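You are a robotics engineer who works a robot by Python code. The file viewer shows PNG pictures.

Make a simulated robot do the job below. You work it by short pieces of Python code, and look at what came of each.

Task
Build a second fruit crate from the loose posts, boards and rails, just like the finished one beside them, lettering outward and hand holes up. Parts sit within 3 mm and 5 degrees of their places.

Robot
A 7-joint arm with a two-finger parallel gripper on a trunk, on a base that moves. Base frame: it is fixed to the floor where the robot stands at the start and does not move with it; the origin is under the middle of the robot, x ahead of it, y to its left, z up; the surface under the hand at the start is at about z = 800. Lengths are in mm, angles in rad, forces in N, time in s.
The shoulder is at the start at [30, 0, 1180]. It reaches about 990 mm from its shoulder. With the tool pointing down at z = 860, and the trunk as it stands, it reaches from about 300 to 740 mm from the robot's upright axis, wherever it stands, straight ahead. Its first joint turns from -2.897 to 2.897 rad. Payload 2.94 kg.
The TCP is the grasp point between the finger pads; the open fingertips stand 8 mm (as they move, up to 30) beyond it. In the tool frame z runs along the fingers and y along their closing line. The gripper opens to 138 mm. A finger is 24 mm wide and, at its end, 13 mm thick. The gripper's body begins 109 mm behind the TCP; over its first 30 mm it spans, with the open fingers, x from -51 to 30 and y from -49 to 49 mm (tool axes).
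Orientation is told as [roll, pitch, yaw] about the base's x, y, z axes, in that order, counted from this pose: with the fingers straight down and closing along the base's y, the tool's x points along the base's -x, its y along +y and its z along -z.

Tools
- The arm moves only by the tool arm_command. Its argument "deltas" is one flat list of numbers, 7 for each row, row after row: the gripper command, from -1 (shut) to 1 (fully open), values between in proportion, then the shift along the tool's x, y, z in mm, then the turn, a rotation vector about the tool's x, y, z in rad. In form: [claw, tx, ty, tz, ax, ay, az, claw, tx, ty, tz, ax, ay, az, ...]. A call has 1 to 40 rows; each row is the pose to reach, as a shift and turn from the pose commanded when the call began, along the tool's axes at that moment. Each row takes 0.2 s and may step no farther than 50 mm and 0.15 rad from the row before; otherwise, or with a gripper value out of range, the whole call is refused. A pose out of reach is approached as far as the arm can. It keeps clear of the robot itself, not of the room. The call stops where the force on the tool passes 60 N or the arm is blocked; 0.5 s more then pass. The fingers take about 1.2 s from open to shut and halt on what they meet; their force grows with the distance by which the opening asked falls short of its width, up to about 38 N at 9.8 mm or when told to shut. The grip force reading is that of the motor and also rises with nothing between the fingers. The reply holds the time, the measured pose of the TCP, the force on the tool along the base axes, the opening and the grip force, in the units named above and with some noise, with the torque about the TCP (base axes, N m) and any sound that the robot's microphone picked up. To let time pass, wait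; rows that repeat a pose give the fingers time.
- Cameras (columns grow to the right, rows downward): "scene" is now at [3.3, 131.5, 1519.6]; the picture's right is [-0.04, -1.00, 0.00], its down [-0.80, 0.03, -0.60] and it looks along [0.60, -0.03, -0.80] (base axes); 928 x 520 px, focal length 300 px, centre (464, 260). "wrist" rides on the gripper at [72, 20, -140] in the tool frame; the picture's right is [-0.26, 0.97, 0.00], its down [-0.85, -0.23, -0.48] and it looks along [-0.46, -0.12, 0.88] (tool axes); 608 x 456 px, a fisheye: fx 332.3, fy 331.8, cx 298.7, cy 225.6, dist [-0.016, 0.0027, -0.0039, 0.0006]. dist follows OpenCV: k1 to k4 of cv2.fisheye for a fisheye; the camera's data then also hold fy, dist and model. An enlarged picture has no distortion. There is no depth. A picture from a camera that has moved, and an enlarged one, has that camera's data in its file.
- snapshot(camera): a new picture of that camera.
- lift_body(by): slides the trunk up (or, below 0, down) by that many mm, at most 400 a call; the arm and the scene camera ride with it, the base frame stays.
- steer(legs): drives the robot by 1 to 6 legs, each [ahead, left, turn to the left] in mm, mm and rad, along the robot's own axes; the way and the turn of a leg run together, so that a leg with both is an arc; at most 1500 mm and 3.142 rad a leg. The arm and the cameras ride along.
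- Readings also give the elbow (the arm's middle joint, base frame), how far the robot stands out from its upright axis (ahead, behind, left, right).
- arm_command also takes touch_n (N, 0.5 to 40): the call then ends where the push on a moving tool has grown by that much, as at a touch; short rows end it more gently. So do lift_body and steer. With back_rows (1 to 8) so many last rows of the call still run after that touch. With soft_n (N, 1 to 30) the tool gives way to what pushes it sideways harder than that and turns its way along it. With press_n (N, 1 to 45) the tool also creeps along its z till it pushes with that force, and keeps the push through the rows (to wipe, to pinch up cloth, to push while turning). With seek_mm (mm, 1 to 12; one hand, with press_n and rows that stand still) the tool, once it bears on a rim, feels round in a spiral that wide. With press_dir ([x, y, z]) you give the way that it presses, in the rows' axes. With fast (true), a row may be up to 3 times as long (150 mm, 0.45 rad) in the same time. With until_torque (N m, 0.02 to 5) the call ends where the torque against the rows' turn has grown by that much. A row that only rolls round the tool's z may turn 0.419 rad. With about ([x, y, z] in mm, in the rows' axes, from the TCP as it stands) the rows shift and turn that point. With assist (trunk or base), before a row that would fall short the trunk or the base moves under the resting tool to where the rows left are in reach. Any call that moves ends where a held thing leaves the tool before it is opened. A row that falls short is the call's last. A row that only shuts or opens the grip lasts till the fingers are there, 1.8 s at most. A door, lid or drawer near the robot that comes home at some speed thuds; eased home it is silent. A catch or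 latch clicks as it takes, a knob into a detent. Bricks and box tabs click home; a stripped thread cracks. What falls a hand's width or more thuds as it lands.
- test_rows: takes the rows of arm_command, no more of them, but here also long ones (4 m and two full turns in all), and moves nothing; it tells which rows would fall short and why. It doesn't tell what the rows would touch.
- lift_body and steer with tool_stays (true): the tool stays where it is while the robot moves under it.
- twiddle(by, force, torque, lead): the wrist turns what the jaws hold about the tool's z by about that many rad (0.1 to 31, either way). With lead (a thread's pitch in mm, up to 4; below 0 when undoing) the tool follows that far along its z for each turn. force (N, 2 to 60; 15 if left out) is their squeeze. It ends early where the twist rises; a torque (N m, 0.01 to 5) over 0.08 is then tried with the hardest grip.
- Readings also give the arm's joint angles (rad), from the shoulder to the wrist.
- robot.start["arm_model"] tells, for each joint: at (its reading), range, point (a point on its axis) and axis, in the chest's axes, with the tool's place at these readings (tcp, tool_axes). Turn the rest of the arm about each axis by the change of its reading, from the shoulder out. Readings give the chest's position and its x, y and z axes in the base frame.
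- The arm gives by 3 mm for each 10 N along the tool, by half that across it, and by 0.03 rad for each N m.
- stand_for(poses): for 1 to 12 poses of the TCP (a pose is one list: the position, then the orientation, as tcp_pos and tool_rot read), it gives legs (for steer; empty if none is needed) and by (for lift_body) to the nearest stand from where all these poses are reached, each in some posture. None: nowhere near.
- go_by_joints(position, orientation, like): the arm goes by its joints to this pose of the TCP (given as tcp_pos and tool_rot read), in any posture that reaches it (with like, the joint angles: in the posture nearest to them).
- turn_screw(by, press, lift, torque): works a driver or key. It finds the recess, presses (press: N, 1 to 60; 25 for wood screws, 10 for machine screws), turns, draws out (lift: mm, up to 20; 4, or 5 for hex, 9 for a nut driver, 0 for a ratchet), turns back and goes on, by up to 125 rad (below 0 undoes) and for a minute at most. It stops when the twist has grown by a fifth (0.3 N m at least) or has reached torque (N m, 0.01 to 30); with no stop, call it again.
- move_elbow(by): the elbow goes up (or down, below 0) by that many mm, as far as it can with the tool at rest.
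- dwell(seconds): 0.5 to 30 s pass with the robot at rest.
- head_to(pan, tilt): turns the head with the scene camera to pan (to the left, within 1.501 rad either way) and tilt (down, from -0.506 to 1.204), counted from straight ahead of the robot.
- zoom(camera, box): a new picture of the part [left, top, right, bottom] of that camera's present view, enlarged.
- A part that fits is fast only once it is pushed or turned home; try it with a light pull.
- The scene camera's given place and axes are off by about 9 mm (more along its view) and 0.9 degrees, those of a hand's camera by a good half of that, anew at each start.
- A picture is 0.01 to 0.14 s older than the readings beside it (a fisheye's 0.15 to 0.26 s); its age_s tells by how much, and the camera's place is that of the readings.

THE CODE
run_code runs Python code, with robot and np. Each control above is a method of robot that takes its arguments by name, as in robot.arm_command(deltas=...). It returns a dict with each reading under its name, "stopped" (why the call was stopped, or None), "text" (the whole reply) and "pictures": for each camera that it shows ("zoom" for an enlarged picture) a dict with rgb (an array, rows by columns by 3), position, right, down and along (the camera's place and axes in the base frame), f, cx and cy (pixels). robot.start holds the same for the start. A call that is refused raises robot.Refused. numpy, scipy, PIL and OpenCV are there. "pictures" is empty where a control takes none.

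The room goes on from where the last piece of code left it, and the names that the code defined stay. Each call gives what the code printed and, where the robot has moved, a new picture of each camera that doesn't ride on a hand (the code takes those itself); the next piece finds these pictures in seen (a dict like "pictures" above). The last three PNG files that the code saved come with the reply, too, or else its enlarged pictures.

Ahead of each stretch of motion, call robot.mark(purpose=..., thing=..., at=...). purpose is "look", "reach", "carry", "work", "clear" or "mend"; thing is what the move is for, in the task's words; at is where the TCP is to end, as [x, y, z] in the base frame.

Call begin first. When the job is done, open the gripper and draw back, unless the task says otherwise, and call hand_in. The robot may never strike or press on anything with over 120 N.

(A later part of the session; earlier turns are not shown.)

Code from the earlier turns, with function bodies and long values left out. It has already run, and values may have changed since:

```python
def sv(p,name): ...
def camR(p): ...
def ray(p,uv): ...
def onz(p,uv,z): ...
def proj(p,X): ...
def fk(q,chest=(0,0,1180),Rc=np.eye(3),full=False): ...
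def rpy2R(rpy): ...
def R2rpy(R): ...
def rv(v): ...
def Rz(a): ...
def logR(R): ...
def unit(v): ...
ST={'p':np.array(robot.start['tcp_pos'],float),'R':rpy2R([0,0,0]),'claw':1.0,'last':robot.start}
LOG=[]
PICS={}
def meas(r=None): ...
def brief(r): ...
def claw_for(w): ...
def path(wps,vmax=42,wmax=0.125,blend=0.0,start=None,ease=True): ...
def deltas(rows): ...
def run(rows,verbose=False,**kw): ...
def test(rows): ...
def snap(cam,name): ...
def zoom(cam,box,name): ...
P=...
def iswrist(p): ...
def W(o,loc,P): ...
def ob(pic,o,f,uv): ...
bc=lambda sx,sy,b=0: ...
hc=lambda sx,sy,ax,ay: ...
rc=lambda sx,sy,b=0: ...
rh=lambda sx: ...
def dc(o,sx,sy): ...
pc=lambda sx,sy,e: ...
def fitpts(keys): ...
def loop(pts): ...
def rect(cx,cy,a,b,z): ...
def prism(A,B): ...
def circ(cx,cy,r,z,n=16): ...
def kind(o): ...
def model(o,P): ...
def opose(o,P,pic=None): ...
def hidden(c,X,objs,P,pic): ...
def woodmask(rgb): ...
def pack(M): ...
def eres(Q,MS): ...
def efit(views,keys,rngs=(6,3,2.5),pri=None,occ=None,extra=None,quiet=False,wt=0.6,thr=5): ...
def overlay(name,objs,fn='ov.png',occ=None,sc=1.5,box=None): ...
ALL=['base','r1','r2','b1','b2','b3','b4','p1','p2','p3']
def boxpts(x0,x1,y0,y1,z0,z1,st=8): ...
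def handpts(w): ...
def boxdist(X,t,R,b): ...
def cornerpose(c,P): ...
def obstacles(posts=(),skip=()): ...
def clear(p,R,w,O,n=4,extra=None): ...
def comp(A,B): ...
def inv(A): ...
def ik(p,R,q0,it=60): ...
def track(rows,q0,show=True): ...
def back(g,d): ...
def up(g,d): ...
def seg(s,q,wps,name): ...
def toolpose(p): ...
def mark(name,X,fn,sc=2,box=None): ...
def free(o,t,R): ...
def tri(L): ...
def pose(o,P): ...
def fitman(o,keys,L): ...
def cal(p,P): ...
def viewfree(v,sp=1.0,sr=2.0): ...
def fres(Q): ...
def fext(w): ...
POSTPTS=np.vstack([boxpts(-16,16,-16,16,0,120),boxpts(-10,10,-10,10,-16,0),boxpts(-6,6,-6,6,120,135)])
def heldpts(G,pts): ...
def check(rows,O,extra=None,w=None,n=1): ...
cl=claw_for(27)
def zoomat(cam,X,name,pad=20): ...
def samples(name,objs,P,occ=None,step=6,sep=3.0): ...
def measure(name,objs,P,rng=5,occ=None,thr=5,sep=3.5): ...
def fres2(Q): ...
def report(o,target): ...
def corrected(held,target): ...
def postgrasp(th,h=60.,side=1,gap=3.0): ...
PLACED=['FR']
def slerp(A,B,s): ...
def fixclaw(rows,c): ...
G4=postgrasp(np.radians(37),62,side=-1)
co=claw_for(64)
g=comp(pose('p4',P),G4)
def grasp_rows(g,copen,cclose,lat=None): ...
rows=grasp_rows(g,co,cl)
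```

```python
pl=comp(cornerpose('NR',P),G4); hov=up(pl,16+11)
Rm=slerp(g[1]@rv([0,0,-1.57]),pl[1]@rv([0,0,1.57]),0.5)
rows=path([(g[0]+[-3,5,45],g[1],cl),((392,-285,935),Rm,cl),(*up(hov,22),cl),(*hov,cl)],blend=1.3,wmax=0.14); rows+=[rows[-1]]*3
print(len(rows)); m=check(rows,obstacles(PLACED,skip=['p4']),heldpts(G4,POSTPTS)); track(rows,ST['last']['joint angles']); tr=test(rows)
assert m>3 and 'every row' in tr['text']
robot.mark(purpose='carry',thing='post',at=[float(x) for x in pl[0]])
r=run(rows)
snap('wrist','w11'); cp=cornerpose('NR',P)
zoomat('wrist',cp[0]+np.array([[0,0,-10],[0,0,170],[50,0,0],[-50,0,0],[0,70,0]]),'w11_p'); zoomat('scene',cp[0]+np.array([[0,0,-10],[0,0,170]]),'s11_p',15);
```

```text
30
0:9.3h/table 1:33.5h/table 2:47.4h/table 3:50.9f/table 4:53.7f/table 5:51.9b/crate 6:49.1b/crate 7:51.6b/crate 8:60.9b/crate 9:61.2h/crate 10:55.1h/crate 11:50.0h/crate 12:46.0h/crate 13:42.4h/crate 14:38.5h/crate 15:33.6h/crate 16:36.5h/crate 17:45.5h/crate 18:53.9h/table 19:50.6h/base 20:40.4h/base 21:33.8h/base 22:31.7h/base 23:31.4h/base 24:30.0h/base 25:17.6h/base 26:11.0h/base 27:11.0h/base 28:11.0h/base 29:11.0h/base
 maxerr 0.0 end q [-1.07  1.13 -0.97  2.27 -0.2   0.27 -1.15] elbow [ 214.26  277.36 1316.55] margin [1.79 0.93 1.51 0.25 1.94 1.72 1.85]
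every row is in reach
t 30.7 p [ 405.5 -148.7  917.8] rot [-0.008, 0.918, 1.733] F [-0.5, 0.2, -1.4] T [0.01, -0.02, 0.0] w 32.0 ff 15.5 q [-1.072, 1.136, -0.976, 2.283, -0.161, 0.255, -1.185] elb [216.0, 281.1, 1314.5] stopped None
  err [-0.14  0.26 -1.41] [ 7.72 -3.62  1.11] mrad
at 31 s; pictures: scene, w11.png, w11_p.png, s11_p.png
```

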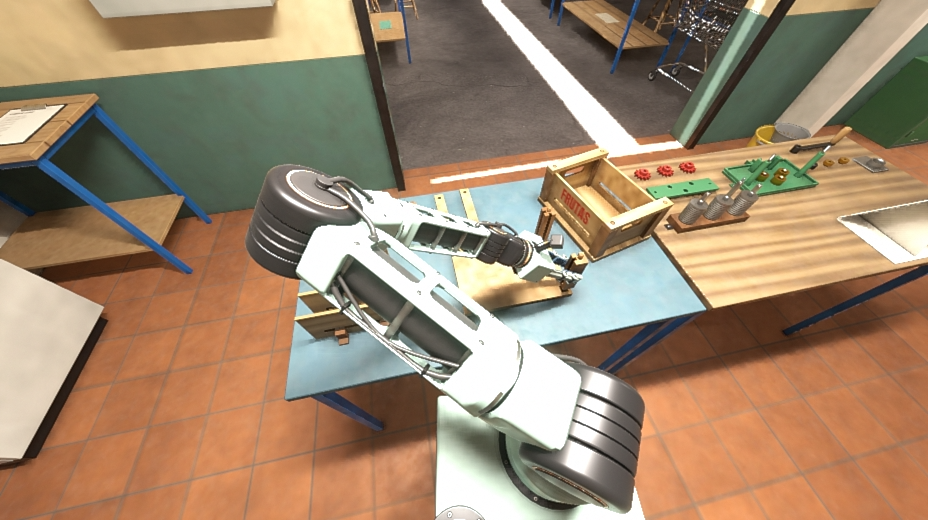

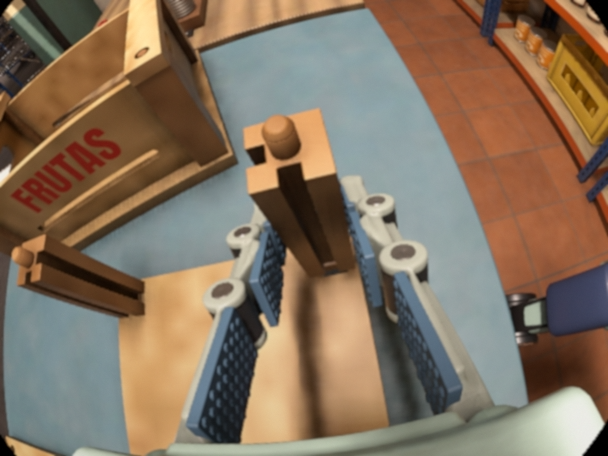

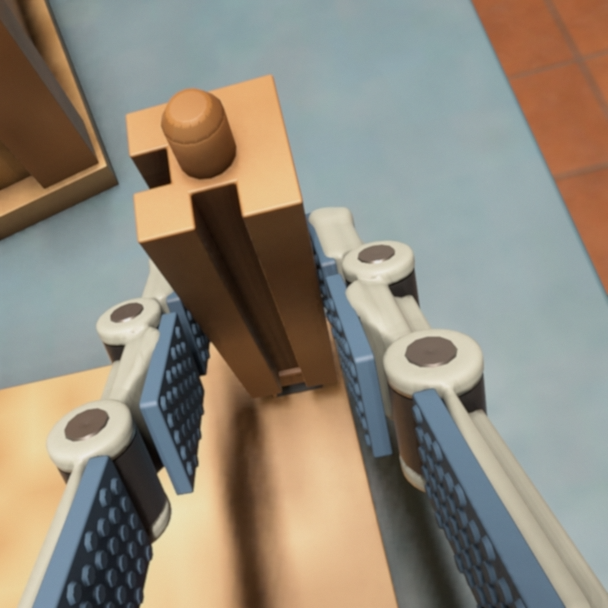

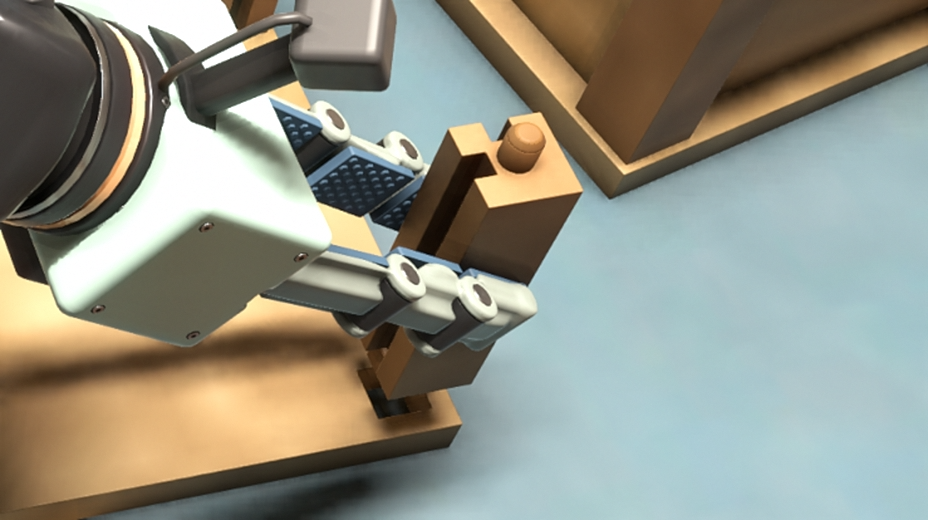

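```python
def fext(w): return 28.3-66*(1-np.sqrt(1-((w/2+14.2-34.6)/66)**2))
def robot_hides(c,X,p):
    st=p['state']; t,R=toolpose(p) if iswrist(p) else meas(st); w=st['width']; e=fext(w); hid=np.zeros(len(X),bool)
    B=[(-52,32,-51,51,-182,-108)]+([] if iswrist(p) else [(55,100,2,46,-175,-122),(-48,48,-48,48,-300,-180)])
    for s in(1,-1):
        for x,y0,y1,z0,z1 in[(14,w/2-1,w/2+15,e-28,e+2),(16,w/2-1,w/2+25,e-88,e-26),(15,min(w/2,20)-1,max(49,w/2+24),-110,e-85)]:
            B.append((-x,x,min(s*y0,s*y1),max(s*y0,s*y1),z0,z1))
    c0=(c-t)@R; D=(X-c)@R; D[np.abs(D)<1e-9]=1e-9
    for b in np.array(B,float):
        t1=(b[0::2]-c0)/D;t2=(b[1::2]-c0)/D; tn=np.minimum(t1,t2).max(1);tf=np.maximum(t1,t2).min(1); hid|=(tn<tf)&(tn<1)&(tf>0)
    if not iswrist(p):
        J=fk(st['joint angles'],np.array(st['chest position']),full=True)[2]; d=X-c; L=np.linalg.norm(d,axis=1); d=d/L[:,None]
        for a,b,r in[(J[1],J[3],72),(J[3],J[5],58)]:
            for s in np.linspace(0,1,14):
                q=a+(b-a)*s-c; al=d@q; hid|=(np.linalg.norm(q-al[:,None]*d,axis=1)<r)&(al<L)
    return hid
_hidden=hidden
def hidden(c,X,objs,P,pic):
    h=_hidden(c,X,objs,P,pic)
    return h|robot_hides(c,X,PICS[pic]) if PICS[pic].get('auto',True) else h
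for n in PICS: PICS[n]['auto']= n.split('_')[0] in('w11','s11')
def setpost(c):
    o='p'+c; return free(o,*cornerpose(c,P))
kFR=setpost('FR')
zoom('wrist',[0,180,420,456],'w11_a'); zoom('scene',[480,190,600,320],'s11_a')
kh=free('ph',*comp(toolpose(PICS['w11']),inv(G4)))
vk=viewfree('w11',1.5,3)+viewfree('s11',1,1.5)
OB=['base','ph','pFR']
V={'w11_p':['base','ph'],'w11_a':['base'],'s11_p':['base','ph'],'s11_a':['base']}
efit(V,kh+vk,rngs=(10,5,2.5),occ=OB,thr=3)
def rep(o,T,tip=(0,0,-16)):
    h=report(o,T); print('tip',T[1].T@(h[0]+h[1]@tip-T[0])); return h
hp=rep('ph',cp)
overlay('w11_p',OB,'o1.png');overlay('s11_p',OB,'o2.png');overlay('w11_a',OB,'o3.png')
```

```text
phf0=-1.24±0.37 phf1=-1.50±0.37 phf2=-0.75±0.70 phf3=-0.34±1.78 phf4=1.49±1.54 phf5=-8.43±3.42 w11v0=1.00±0.46 w11v1=-1.58±0.36 w11v2=0.41±0.79 w11v3=-0.80±1.69 w11v4=-0.82±1.86 w11v5=0.53±1.90 s11v0=-0.10±0.79 s11v1=-0.14±0.76 s11v2=0.10±0.90 s11v3=-0.41±0.92 s11v4=0.34±0.89 s11v5=-0.17±1.02
w11_p/base:11,0.12 w11_p/ph:235,0.40 w11_a/base:27,0.04 s11_p/base:123,0.12 s11_p/ph:156,0.25 s11_a/base:59,0.21
ph offset in target frame [-0.66  0.51 25.94] rot mrad [ 4.18 -2.84 -7.45] | base axes [-0.74  0.39 25.94]
tip [-0.62  0.57  9.94]
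at 31 s; pictures: o1.png, o2.png, o3.png
```

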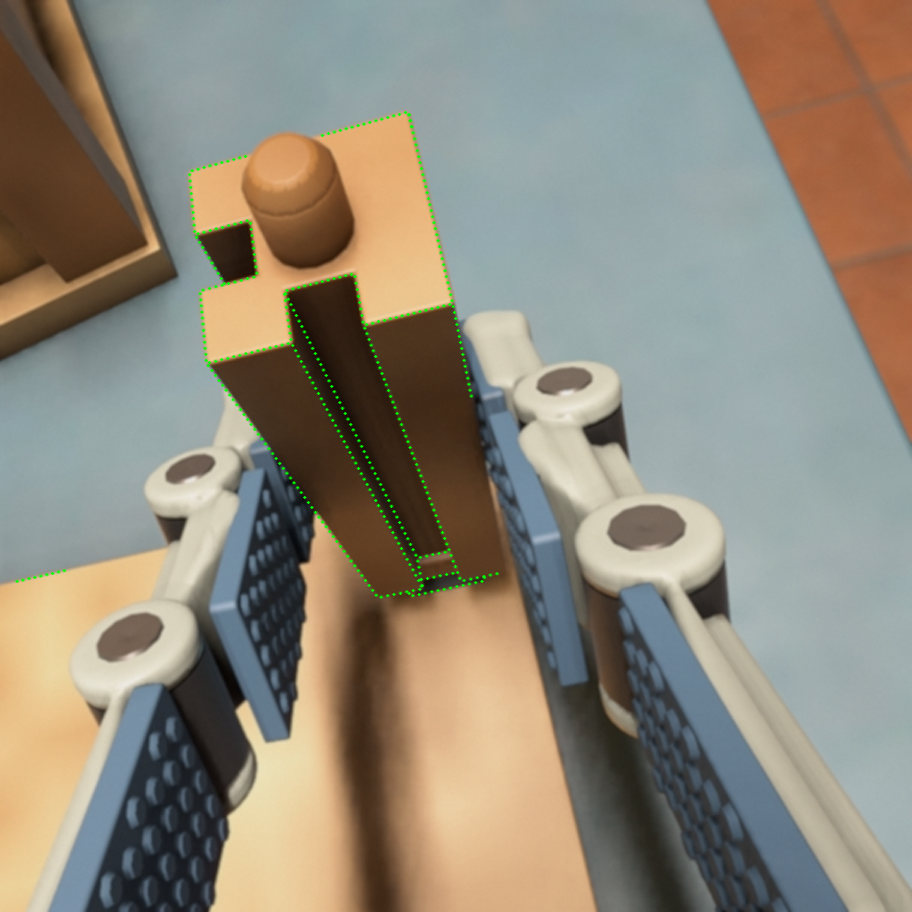

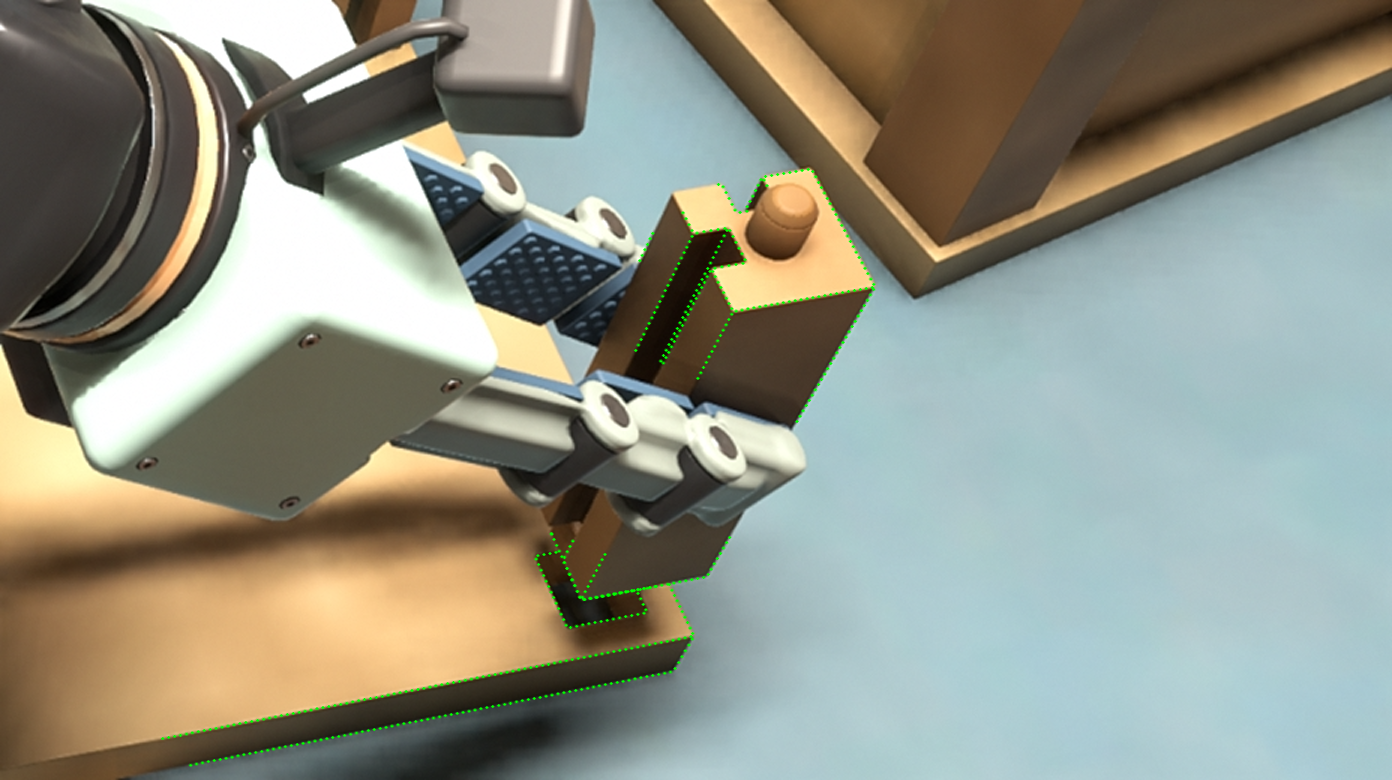

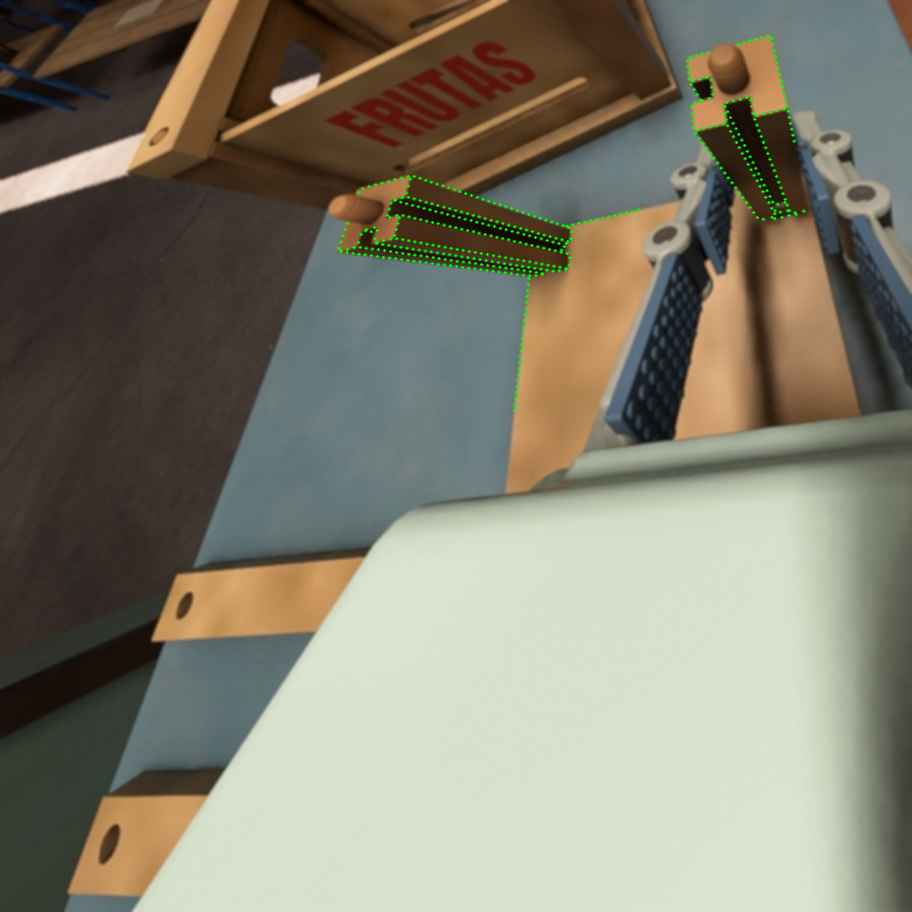

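```python
def seat_post(hp,cp):
    seat=corrected(hp,cp); d0=ST['p'][2]-seat[0][2]
    rows=[(*up(seat,d),cl) for d in(d0-3,d0-7,15,11,7,4,1.5,0,-1)]
    robot.mark(purpose='carry',thing='post',at=[float(x) for x in seat[0]])
    r=run(rows,touch_n=9); return seat
seat=seat_post(hp,cp)
zoomat('scene',cp[0]+np.array([[0,0,-10],[0,0,170]]),'s12_p',15);
```

```text
t 32.7 p [ 406.9 -147.8  892.7] rot [0.009, 0.931, 1.755] F [0.5, 0.1, 1.8] T [0.02, -0.04, 0.0] w 32.0 ff 14.8 q [-1.056, 1.211, -0.927, 2.251, -0.141, 0.234, -1.15] elb [223.4, 286.7, 1287.7] stopped None
  err [0.48 1.22 0.51] [-2.24  2.15  2.08] mrad
at 33 s; pictures: scene, s12_p.png
```

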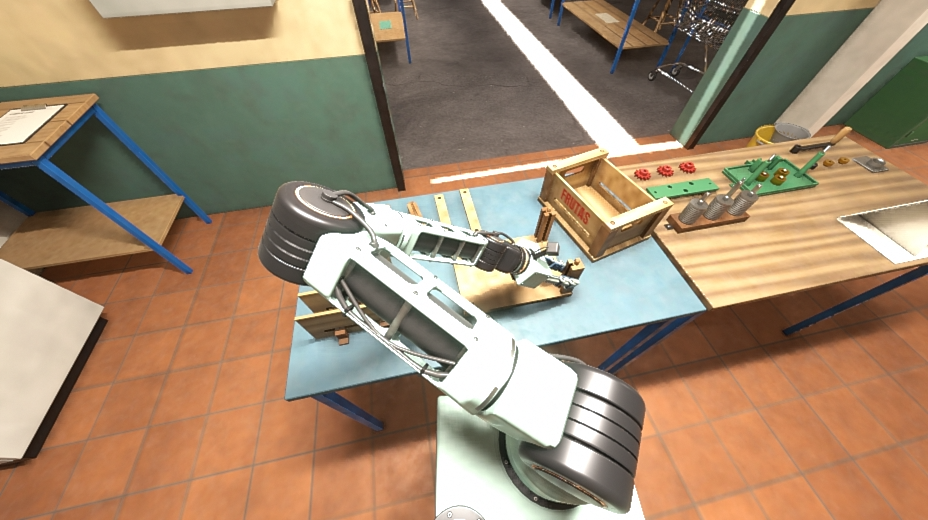

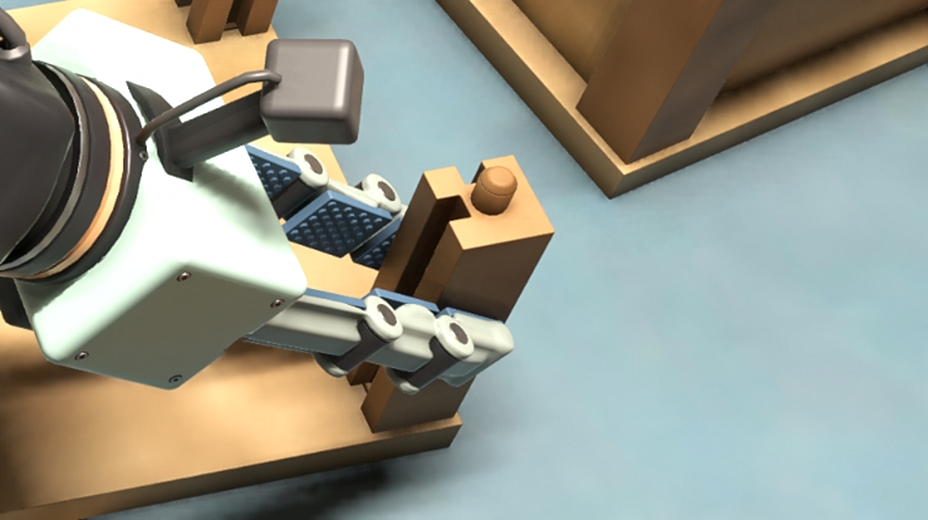

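```python
PLACED=['FR','NR']; ALL.remove('p4')
G2=postgrasp(np.radians(37),62,side=-1); g2=comp(pose('p2',P),G2); pl2=comp(cornerpose('NL',P),G2)
print('p2',g2[0],clear(*g2,64,obstacles(PLACED,skip=['p2']),5),clear(*pl2,64,obstacles(PLACED,skip=['p2']),3))
for th in(30,33,35,37):
    G1=postgrasp(np.radians(th),62,side=1); g1=comp(pose('p1',P),G1); pl1=comp(cornerpose('FL',P),G1)
    print(th,g1[0],clear(*g1,64,obstacles(PLACED+['NL'],skip=['p2','p1']),3),clear(*pl1,64,obstacles(PLACED+['NL'],skip=['p2','p1']),3))
cur=(seat[0],ST['R']); b1=up(back(cur,50),8)
rows0=[(*cur,co)]+path([(*b1,co)],start=(*cur,co),vmax=35)
check(rows0,obstacles(PLACED)); q=track(rows0,ST['last']['joint angles'])
pre=up(g2,70)
rows=path([((480,0,985),slerp(cur[1],g2[1],0.3),co),((670,225,960),slerp(cur[1],g2[1],0.97),co),(*pre,co)],start=rows0[-1],blend=1.3,wmax=0.14); rows+=[rows[-1]]*3
print(len(rows)); check(rows,obstacles(PLACED,skip=['p2'])); q=track(rows,q); test(rows0+rows)
s,q=seg(rows[-1],q,[g2],'pick2'); s,q=seg(s,q,[up(g2,120),up(pl2,80),pl2],'NL')
G1=postgrasp(np.radians(35),62,side=1); g1=comp(pose('p1',P),G1); pl1=comp(cornerpose('FL',P),G1)
m=((560,250,1030),rpy2R([0,0,1.74]))
s,q=seg(s,q,[back(pl2,50),m,up(g1,80),g1],'pick1'); s,q=seg(s,q,[up(g1,140),up(pl1,100),pl1],'FL')
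```

```text
p2 [684.33 253.8  832.45] [(3.5, 'fing', 'table'), (17.4, 'fing', 'r1'), (26.9, 'fing', 'p1'), (66.9, 'cam', 'table'), (72.7, 'cam', 'base')] [(48.2, 'fing', 'base'), (66.0, 'fing', 'table'), (99.3, 'fing', 'b2')]
30 [672.77 353.18 833.14] [(3.7, 'fing', 'table'), (39.7, 'body', 'b4'), (47.6, 'wrist', 'b4')] [(14.9, 'wrist', 'FRpin'), (26.1, 'cam', 'FR'), (27.0, 'wrist', 'FR')]
33 [671.67 352.99 832.9 ] [(3.6, 'fing', 'table'), (30.1, 'body', 'b4'), (37.2, 'wrist', 'b4')] [(26.5, 'cam', 'FR'), (29.1, 'wrist', 'FRpin'), (36.5, 'cam', 'FRpin')]
35 [670.95 352.87 832.69] [(3.6, 'fing', 'table'), (23.8, 'body', 'b4'), (30.3, 'wrist', 'b4')] [(27.2, 'cam', 'FR'), (37.2, 'cam', 'FRpin'), (38.4, 'wrist', 'FRpin')]
37 [670.23 352.75 832.45] [(3.5, 'fing', 'table'), (17.4, 'body', 'b4'), (23.4, 'wrist', 'b4')] [(28.1, 'cam', 'FR'), (38.1, 'cam', 'FRpin'), (47.7, 'wrist', 'FRpin')]
0:15.0f/NR 1:15.1f/NR 2:15.1f/NR 3:16.5f/NR 4:19.0f/NR
 maxerr 0.0 end q [-1.18  1.09 -0.98  2.27 -0.15  0.37 -1.16] elbow [ 178.97  291.97 1328.91] margin [1.68 0.85 1.58 0.29 2.71 1.63 1.84]
21
0:20.0f/NR 1:35.0f/NR 2:59.9f/NR 3:87.1f/NR 4:102.9f/FR 5:113.7f/FR 6:122.4f/base 7:120.2f/base 8:118.7f/base 9:117.0f/base 10:114.2f/base 11:116.1f/base 12:120.6f/r1 13:124.5f/r1 14:118.0f/r1 15:92.1f/p1 16:65.3f/p1 17:56.4f/p1 18:56.4f/p1 19:56.4f/p1 20:56.4f/p1
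 maxerr 0.0 end q [-0.4   0.89 -0.03  1.6   1.06  0.   -1.03] elbow [ 307.45  114.56 1378.5 ] margin [1.69 1.   1.58 0.31 1.8  1.32 1.84]
every row is in reach
pick2 4 maxerr 0.0 end q [-0.23  1.06  0.21  1.55  0.89 -0.17 -1.01] elbow [ 348.56   80.2  1326.77] margin [2.5  1.   2.35 0.97 1.82 1.83 1.97]
NL 20 maxerr 0.0 end q [-0.58  1.21 -0.56  1.36  0.45  1.68 -0.28] elbow [ 327.81  174.27 1281.48] margin [2.11 0.85 1.92 0.95 1.86 0.23 1.98]
pick1 33 maxerr 0.0 end q [-0.76  1.15 -0.27  1.33 -0.37  0.16 -2.25] elbow [ 283.06  226.71 1298.16] margin [2.11 0.84 2.   1.12 2.41 0.2  0.69]
FL 25 maxerr 0.0 end q [ 0.39  1.13  0.31  1.41  0.66  1.13 -2.39] elbow [ 346.25 -121.57 1302.82] margin [2.11 0.93 2.23 1.09 2.19 0.8  0.53]
at 33 s; pictures: scene
```

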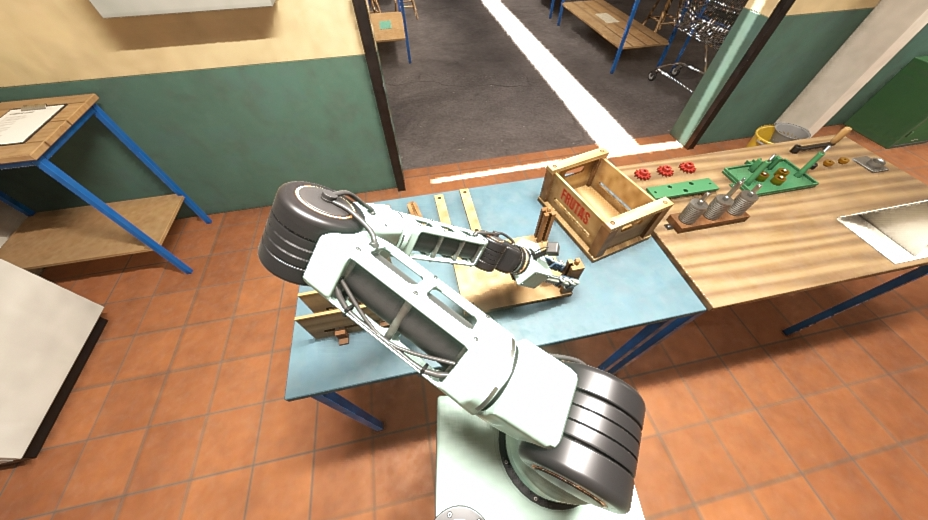

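```python
robot.mark(purpose='clear',thing='post',at=[float(x) for x in b1[0]])
r=run(rows0)
robot.mark(purpose='reach',thing='post',at=[float(x) for x in g2[0]])
r=run(rows)
snap('wrist','w13'); pp=pose('p2',P); zoomat('wrist',pp[0]+POSTPTS@pp[1].T,'w13_p',25)
old=[P[k] for k in('p2x','p2y','p2a')]
efit({'w13_p':['p2']},['p2x','p2y','p2a'],rngs=(10,5,2.5),occ=['p2'],thr=3); print(old); overlay('w13_p',['p2'],'o1.png',sc=1)
```

```text
t 34.1 p [ 399.2 -108.   930.7] rot [0.007, 0.931, 1.753] F [0.1, -0.8, 0.5] T [0.01, 0.02, 0.0] w 64.5 ff 0.0 q [-1.185, 1.094, -0.976, 2.279, -0.161, 0.37, -1.148] elb [179.5, 293.6, 1328.6] stopped None
  err [-0.33  1.55 -0.42] [-2.02  0.98  1.69] mrad
t 38.4 p [682.9 254.1 900.6] rot [-0.006, -0.645, 0.357] F [0.3, 0.2, -0.1] T [0.01, 0.0, 0.0] w 64.5 ff 0.1 q [-0.384, 0.894, -0.01, 1.609, 1.093, -0.01, -1.072] elb [307.1, 111.0, 1378.5] stopped None
  err [-1.43  0.3  -1.85] [-4.76 -0.94  1.59] mrad
p2x=756.18±0.06 p2y=279.17±0.08 p2a=3.4938±0.0010
w13_p/p2:361,0.38
[np.float64(754.4303261586681), np.float64(279.53449140609007), np.float64(3.493392114310048)]
at 38 s; pictures: scene, w13.png, w13_p.png, o1.png
```

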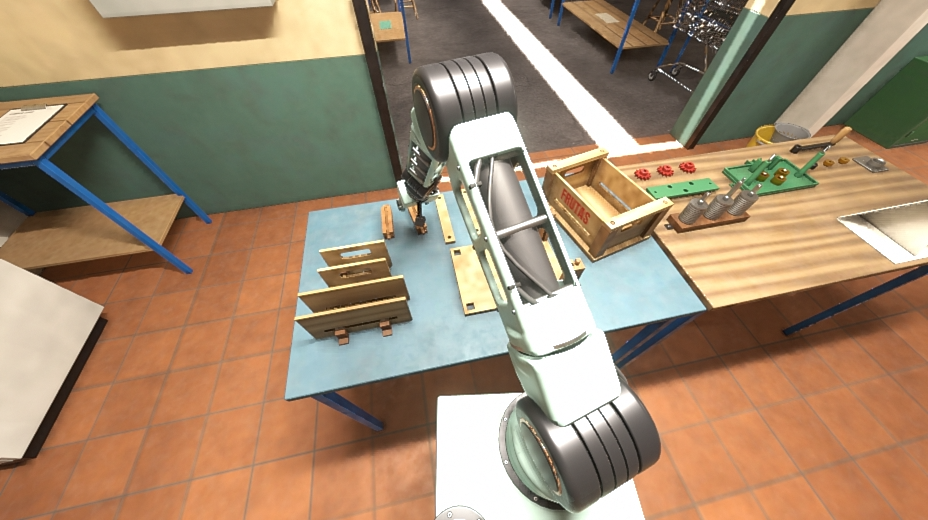

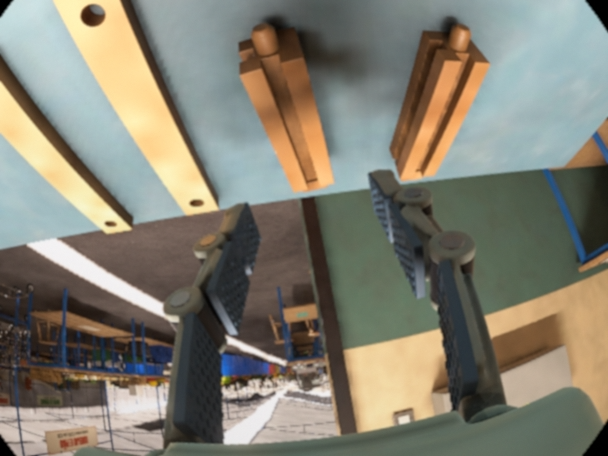

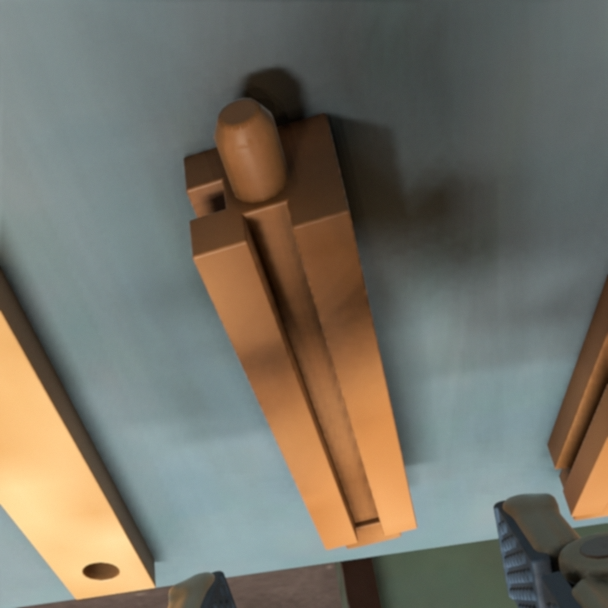

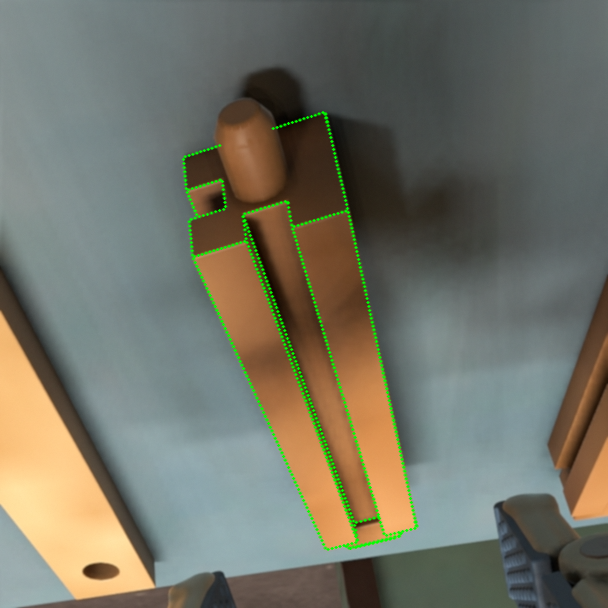

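```python
G2=postgrasp(np.radians(37),62,side=-1,gap=3.8); g2=comp(pose('p2',P),G2)
rows=grasp_rows(g2,co,cl); assert check(rows[:-1],obstacles(PLACED,skip=['p2']))>2
robot.mark(purpose='reach',thing='post',at=[float(x) for x in g2[0]])
r=run(rows); snap('wrist','w14')
pl2=comp(cornerpose('NL',P),G2); hov=up(pl2,16+11)
rows=path([(g2[0]+[-4,-2,50],g2[1],cl),((545,170,945),slerp(g2[1],pl2[1],0.5),cl),(*up(hov,24),cl),(*hov,cl)],blend=1.3,wmax=0.14); rows+=[rows[-1]]*3
print(len(rows)); m=check(rows,obstacles(PLACED,skip=['p2']),heldpts(G2,POSTPTS)); track(rows,ST['last']['joint angles']); tr=test(rows)
```

```text
0:52.4f/p1 1:42.7f/p1 2:27.2f/table 3:10.0f/table 4:4.3f/table 5:4.3f/table
t 40.6 p [684.7 254.  831.3] rot [0.002, -0.645, 0.352] F [-1.0, 0.1, 0.6] T [-0.01, -0.01, -0.03] w 32.0 ff 14.9 q [-0.18, 1.068, 0.276, 1.552, 0.967, -0.204, -1.131] elb [353.7, 66.6, 1323.2] stopped None
  err [-0.83  0.8  -1.95] [1.23 1.28 1.01] mrad
19
0:9.1h/table 1:33.9h/table 2:49.5h/table 3:51.3h/table 4:53.2h/table 5:50.9h/r1 6:49.6h/r1 7:47.5h/r1 8:42.0h/base 9:35.5h/base 10:32.3h/base 11:31.2h/base 12:31.7h/base 13:30.6h/base 14:17.7h/base 15:11.0h/base 16:11.0h/base 17:11.0h/base 18:11.0h/base
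 maxerr 0.0 end q [-0.6   1.16 -0.59  1.38  0.44  1.72 -0.29] elbow [ 320.34  176.07 1298.63] margin [2.14 0.9  1.92 0.96 1.77 0.29 1.85]
every row is in reach
at 41 s; pictures: scene, w14.png
```

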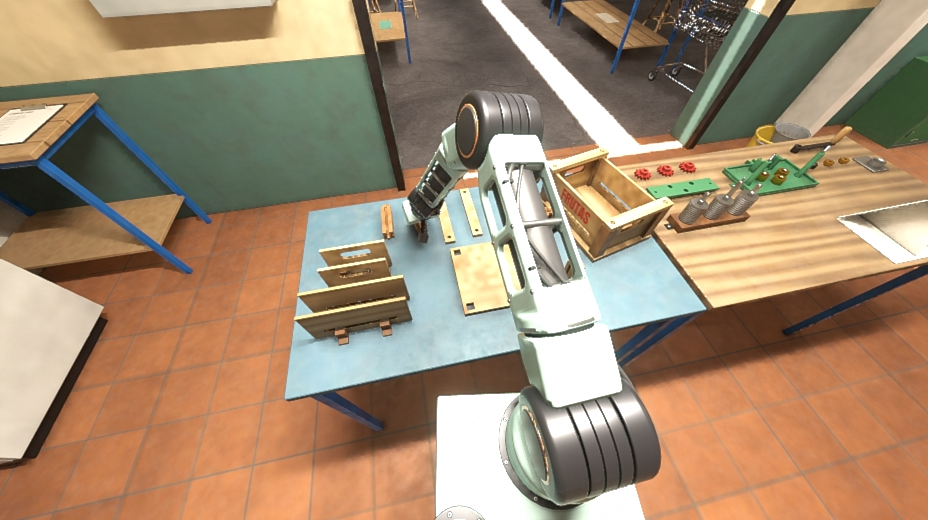

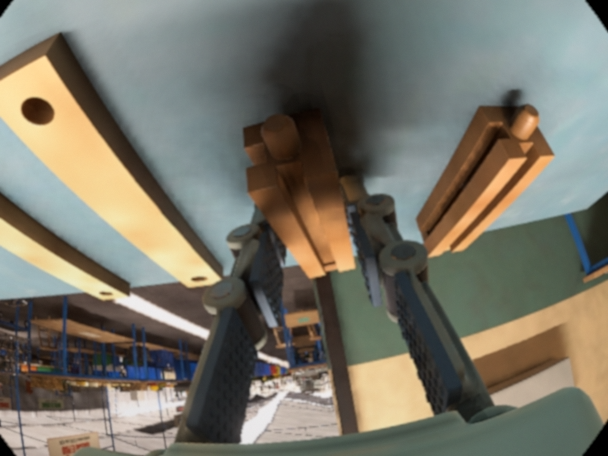

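```python
robot.mark(purpose='carry',thing='post',at=[float(x) for x in pl2[0]])
r=run(rows)
snap('wrist','w15'); cp=cornerpose('NL',P)
zoomat('wrist',cp[0]+np.array([[0,0,-10],[0,0,170],[0,50,0],[0,-90,0],[90,0,0]]),'w15_p'); zoomat('scene',cp[0]+np.array([[0,0,-10],[0,0,170]]),'s15_p',15)
kNR=setpost('NR')
kh=free('ph',*comp(toolpose(PICS['w15']),inv(G2)))
vk=viewfree('w15',1.5,3)+viewfree('s15',1,1.5)
OB=['base','ph','pFR','pNR']
efit({'w15_p':['base','ph'],'s15_p':['base','ph']},kh+vk,rngs=(10,5,2.5),occ=OB,thr=3)
hp=rep('ph',cp)
overlay('w15_p',OB,'o1.png');overlay('s15_p',OB,'o2.png')
```

```text
t 44.6 p [380.3 103.8 918.6] rot [0.003, 0.925, 0.172] F [-0.1, -0.2, -0.1] T [0.0, 0.0, 0.03] w 32.0 ff 15.0 q [-0.646, 1.183, -0.667, 1.384, 0.494, 1.735, -0.339] elb [317.4, 191.7, 1290.6] stopped None
  err [-1.14  3.87 -1.21] [1.78 0.28 2.14] mrad
phf0=1.14±0.28 phf1=-0.26±0.57 phf2=0.66±1.38 phf3=-1.90±3.28 phf4=2.39±3.28 phf5=-4.56±4.67 w15v0=-1.30±0.70 w15v1=-0.48±0.71 w15v2=0.44±1.40 w15v3=0.67±2.63 w15v4=-1.00±2.60 w15v5=0.62±1.88 s15v0=0.00±1.00 s15v1=0.00±1.00 s15v2=0.00±1.00 s15v3=0.00±1.50 s15v4=0.00±1.50 s15v5=0.00±1.50
w15_p/base:77,0.10 w15_p/ph:216,0.40
ph offset in target frame [-2.14  0.77 27.16] rot mrad [-2.23  3.26 -0.7 ] | base axes [ 0.4   2.24 27.16]
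tip [-2.2   0.73 11.16]
at 45 s; pictures: scene, s15_p.png, o1.png, o2.png
```

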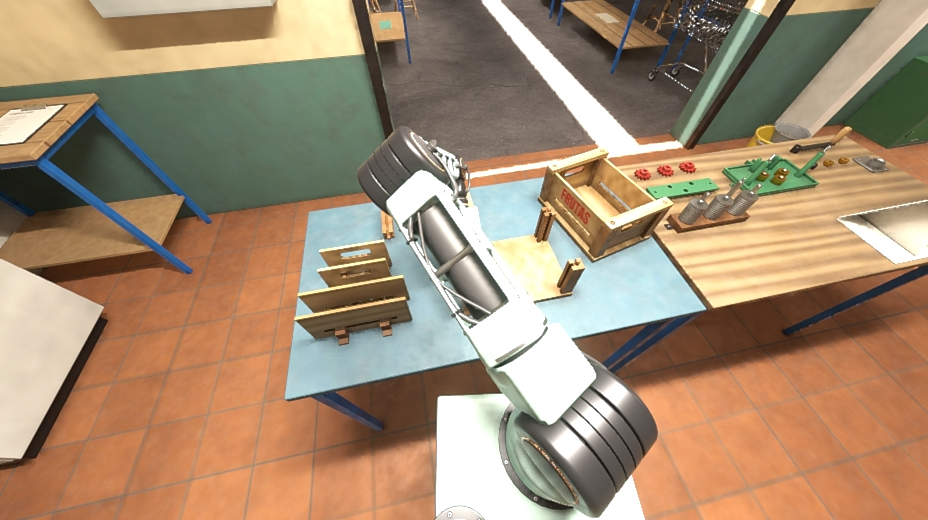

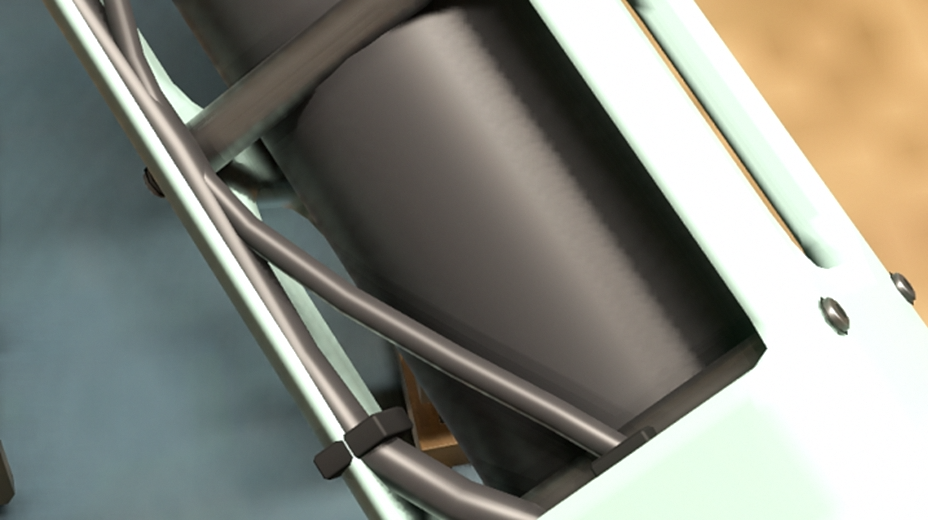

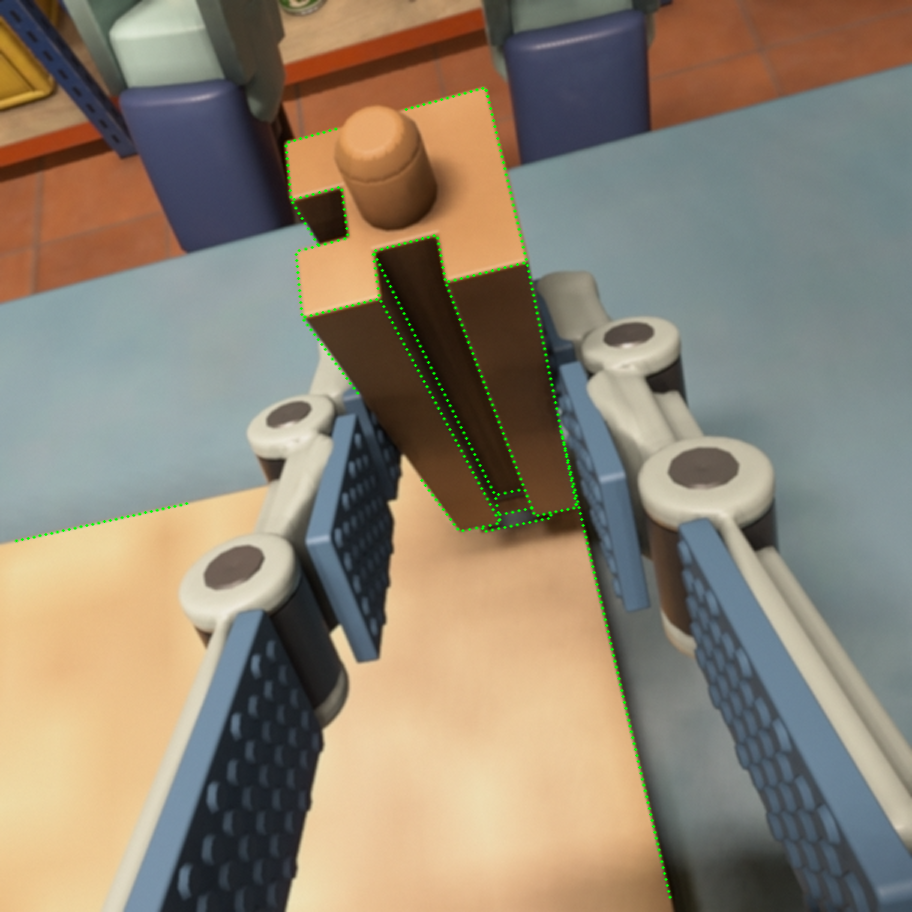

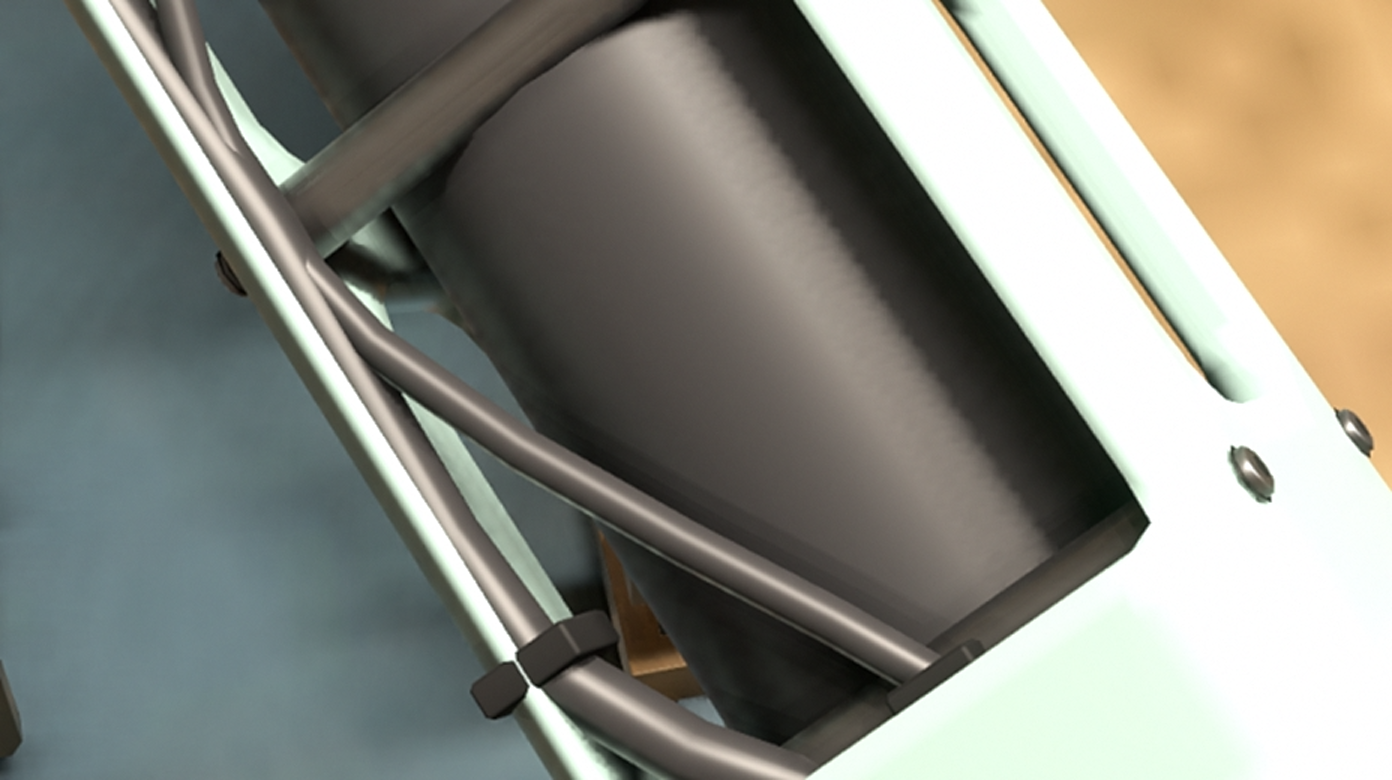

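```python
print(LOG[-1]['text'])
p=snap('wrist','w15b'); print(toolpose(PICS['w15'])[0],toolpose(PICS['w15_p'])[0],toolpose(p)[0],ST['p'])
print(PICS['s15_p']['position'],PICS['s11_p']['position'],PICS['s7_p']['position'])
```

```text
t: 44.6
tcp_pos: [380.3, 103.8, 918.6]
tool_rot: [0.003, 0.925, 0.172]
ft_force: [-0.1, -0.2, -0.1]
mean force: [-0.04, -0.01, -1.07]
ft_torque: [0.0, 0.0, 0.03]
width: 32.0
finger_force: 15.0
joint angles: [-0.646, 1.183, -0.667, 1.384, 0.494, 1.735, -0.339]
elbow: [317.4, 191.7, 1290.6]
joints allow a turn about the tool's z of: [3.665, -3.84]
trunk travel left (down, up): [-400.0, 54.0]
robot x, y, heading: [-1.8, 4.2, 0.0]
stands out: [646.0, 283.0, 283.0, 283.0]
chest position: [-0.6, 0.5, 1180.0]
chest axes: [[1.0, 0.0, 0.0], [0.0, 1.0, 0.0], [0.0, 0.0, 1.0]]
head pan, tilt: [-0.042, 0.93]
[381.92 103.34 919.31] [381.92 103.34 919.31] [381.92 103.34 919.31] [381.44  99.93 919.81]
[   3.3  131.5 1520.1] [   3.3  131.5 1520.4] [   3.4  131.4 1520.1]
at 45 s; pictures: w15b.png
```

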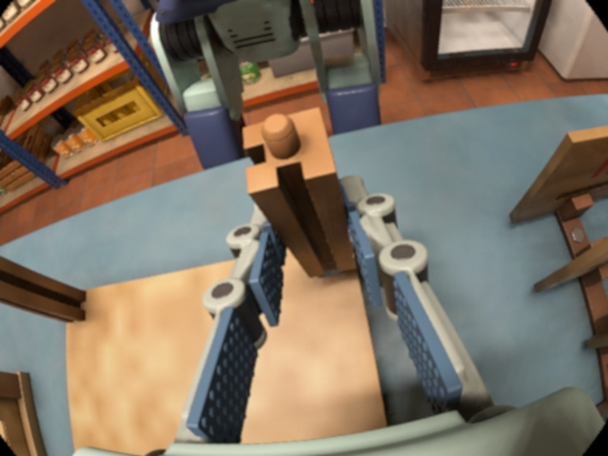

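```python
zoom('wrist',[490,110,608,310],'w15_boards')
c0=(ST['p'],ST['R'])
robot.mark(purpose='carry',thing='post',at=[float(x) for x in pl2[0]])
r=run([(*up(c0,d),cl) for d in(-3,-5.5,-7,-7,-7)])
zoomat('wrist',cp[0]+np.array([[0,0,-10],[0,0,160],[0,50,0],[0,-150,0],[90,0,0]]),'w16_p')
kh=free('ph',*comp(toolpose(PICS['w16_p']),comp(inv(toolpose(PICS['w15'])),hp)))
vk=viewfree('w16',1.5,3)
efit({'w16_p':['base','ph']},kh+vk,rngs=(10,5,2.5),occ=OB,thr=3)
hp=rep('ph',cp); print(toolpose(PICS['w16_p'])[0]-ST['p'])
overlay('w16_p',OB,'o1.png',sc=1.2)
```

```text
t 45.7 p [381.8 101.2 912.5] rot [0.003, 0.925, 0.172] F [-0.4, -0.6, -0.5] T [0.02, -0.02, -0.02] w 32.0 ff 14.9 q [-0.642, 1.196, -0.66, 1.379, 0.497, 1.724, -0.339] elb [319.1, 186.9, 1285.6] stopped None
  err [ 0.36  1.27 -0.31] [1.78 0.28 2.14] mrad
phf0=-0.81±0.30 phf1=-0.44±0.64 phf2=0.22±1.40 phf3=-0.21±3.35 phf4=1.32±3.33 phf5=-0.17±4.84 w16v0=-0.82±0.68 w16v1=-1.02±0.71 w16v2=0.31±1.44 w16v3=1.09±2.65 w16v4=-0.60±2.65 w16v5=0.16±1.97
w16_p/base:78,0.05 w16_p/ph:212,0.35
ph offset in target frame [-2.09  1.03 20.35] rot mrad [-0.75  4.17 -2.05] | base axes [ 0.67  2.23 20.35]
tip [-2.15  1.02  4.35]
[ 1.19  2.67 -0.5 ]
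at 46 s; pictures: scene, w15_boards.png, w16_p.png, o1.png
```

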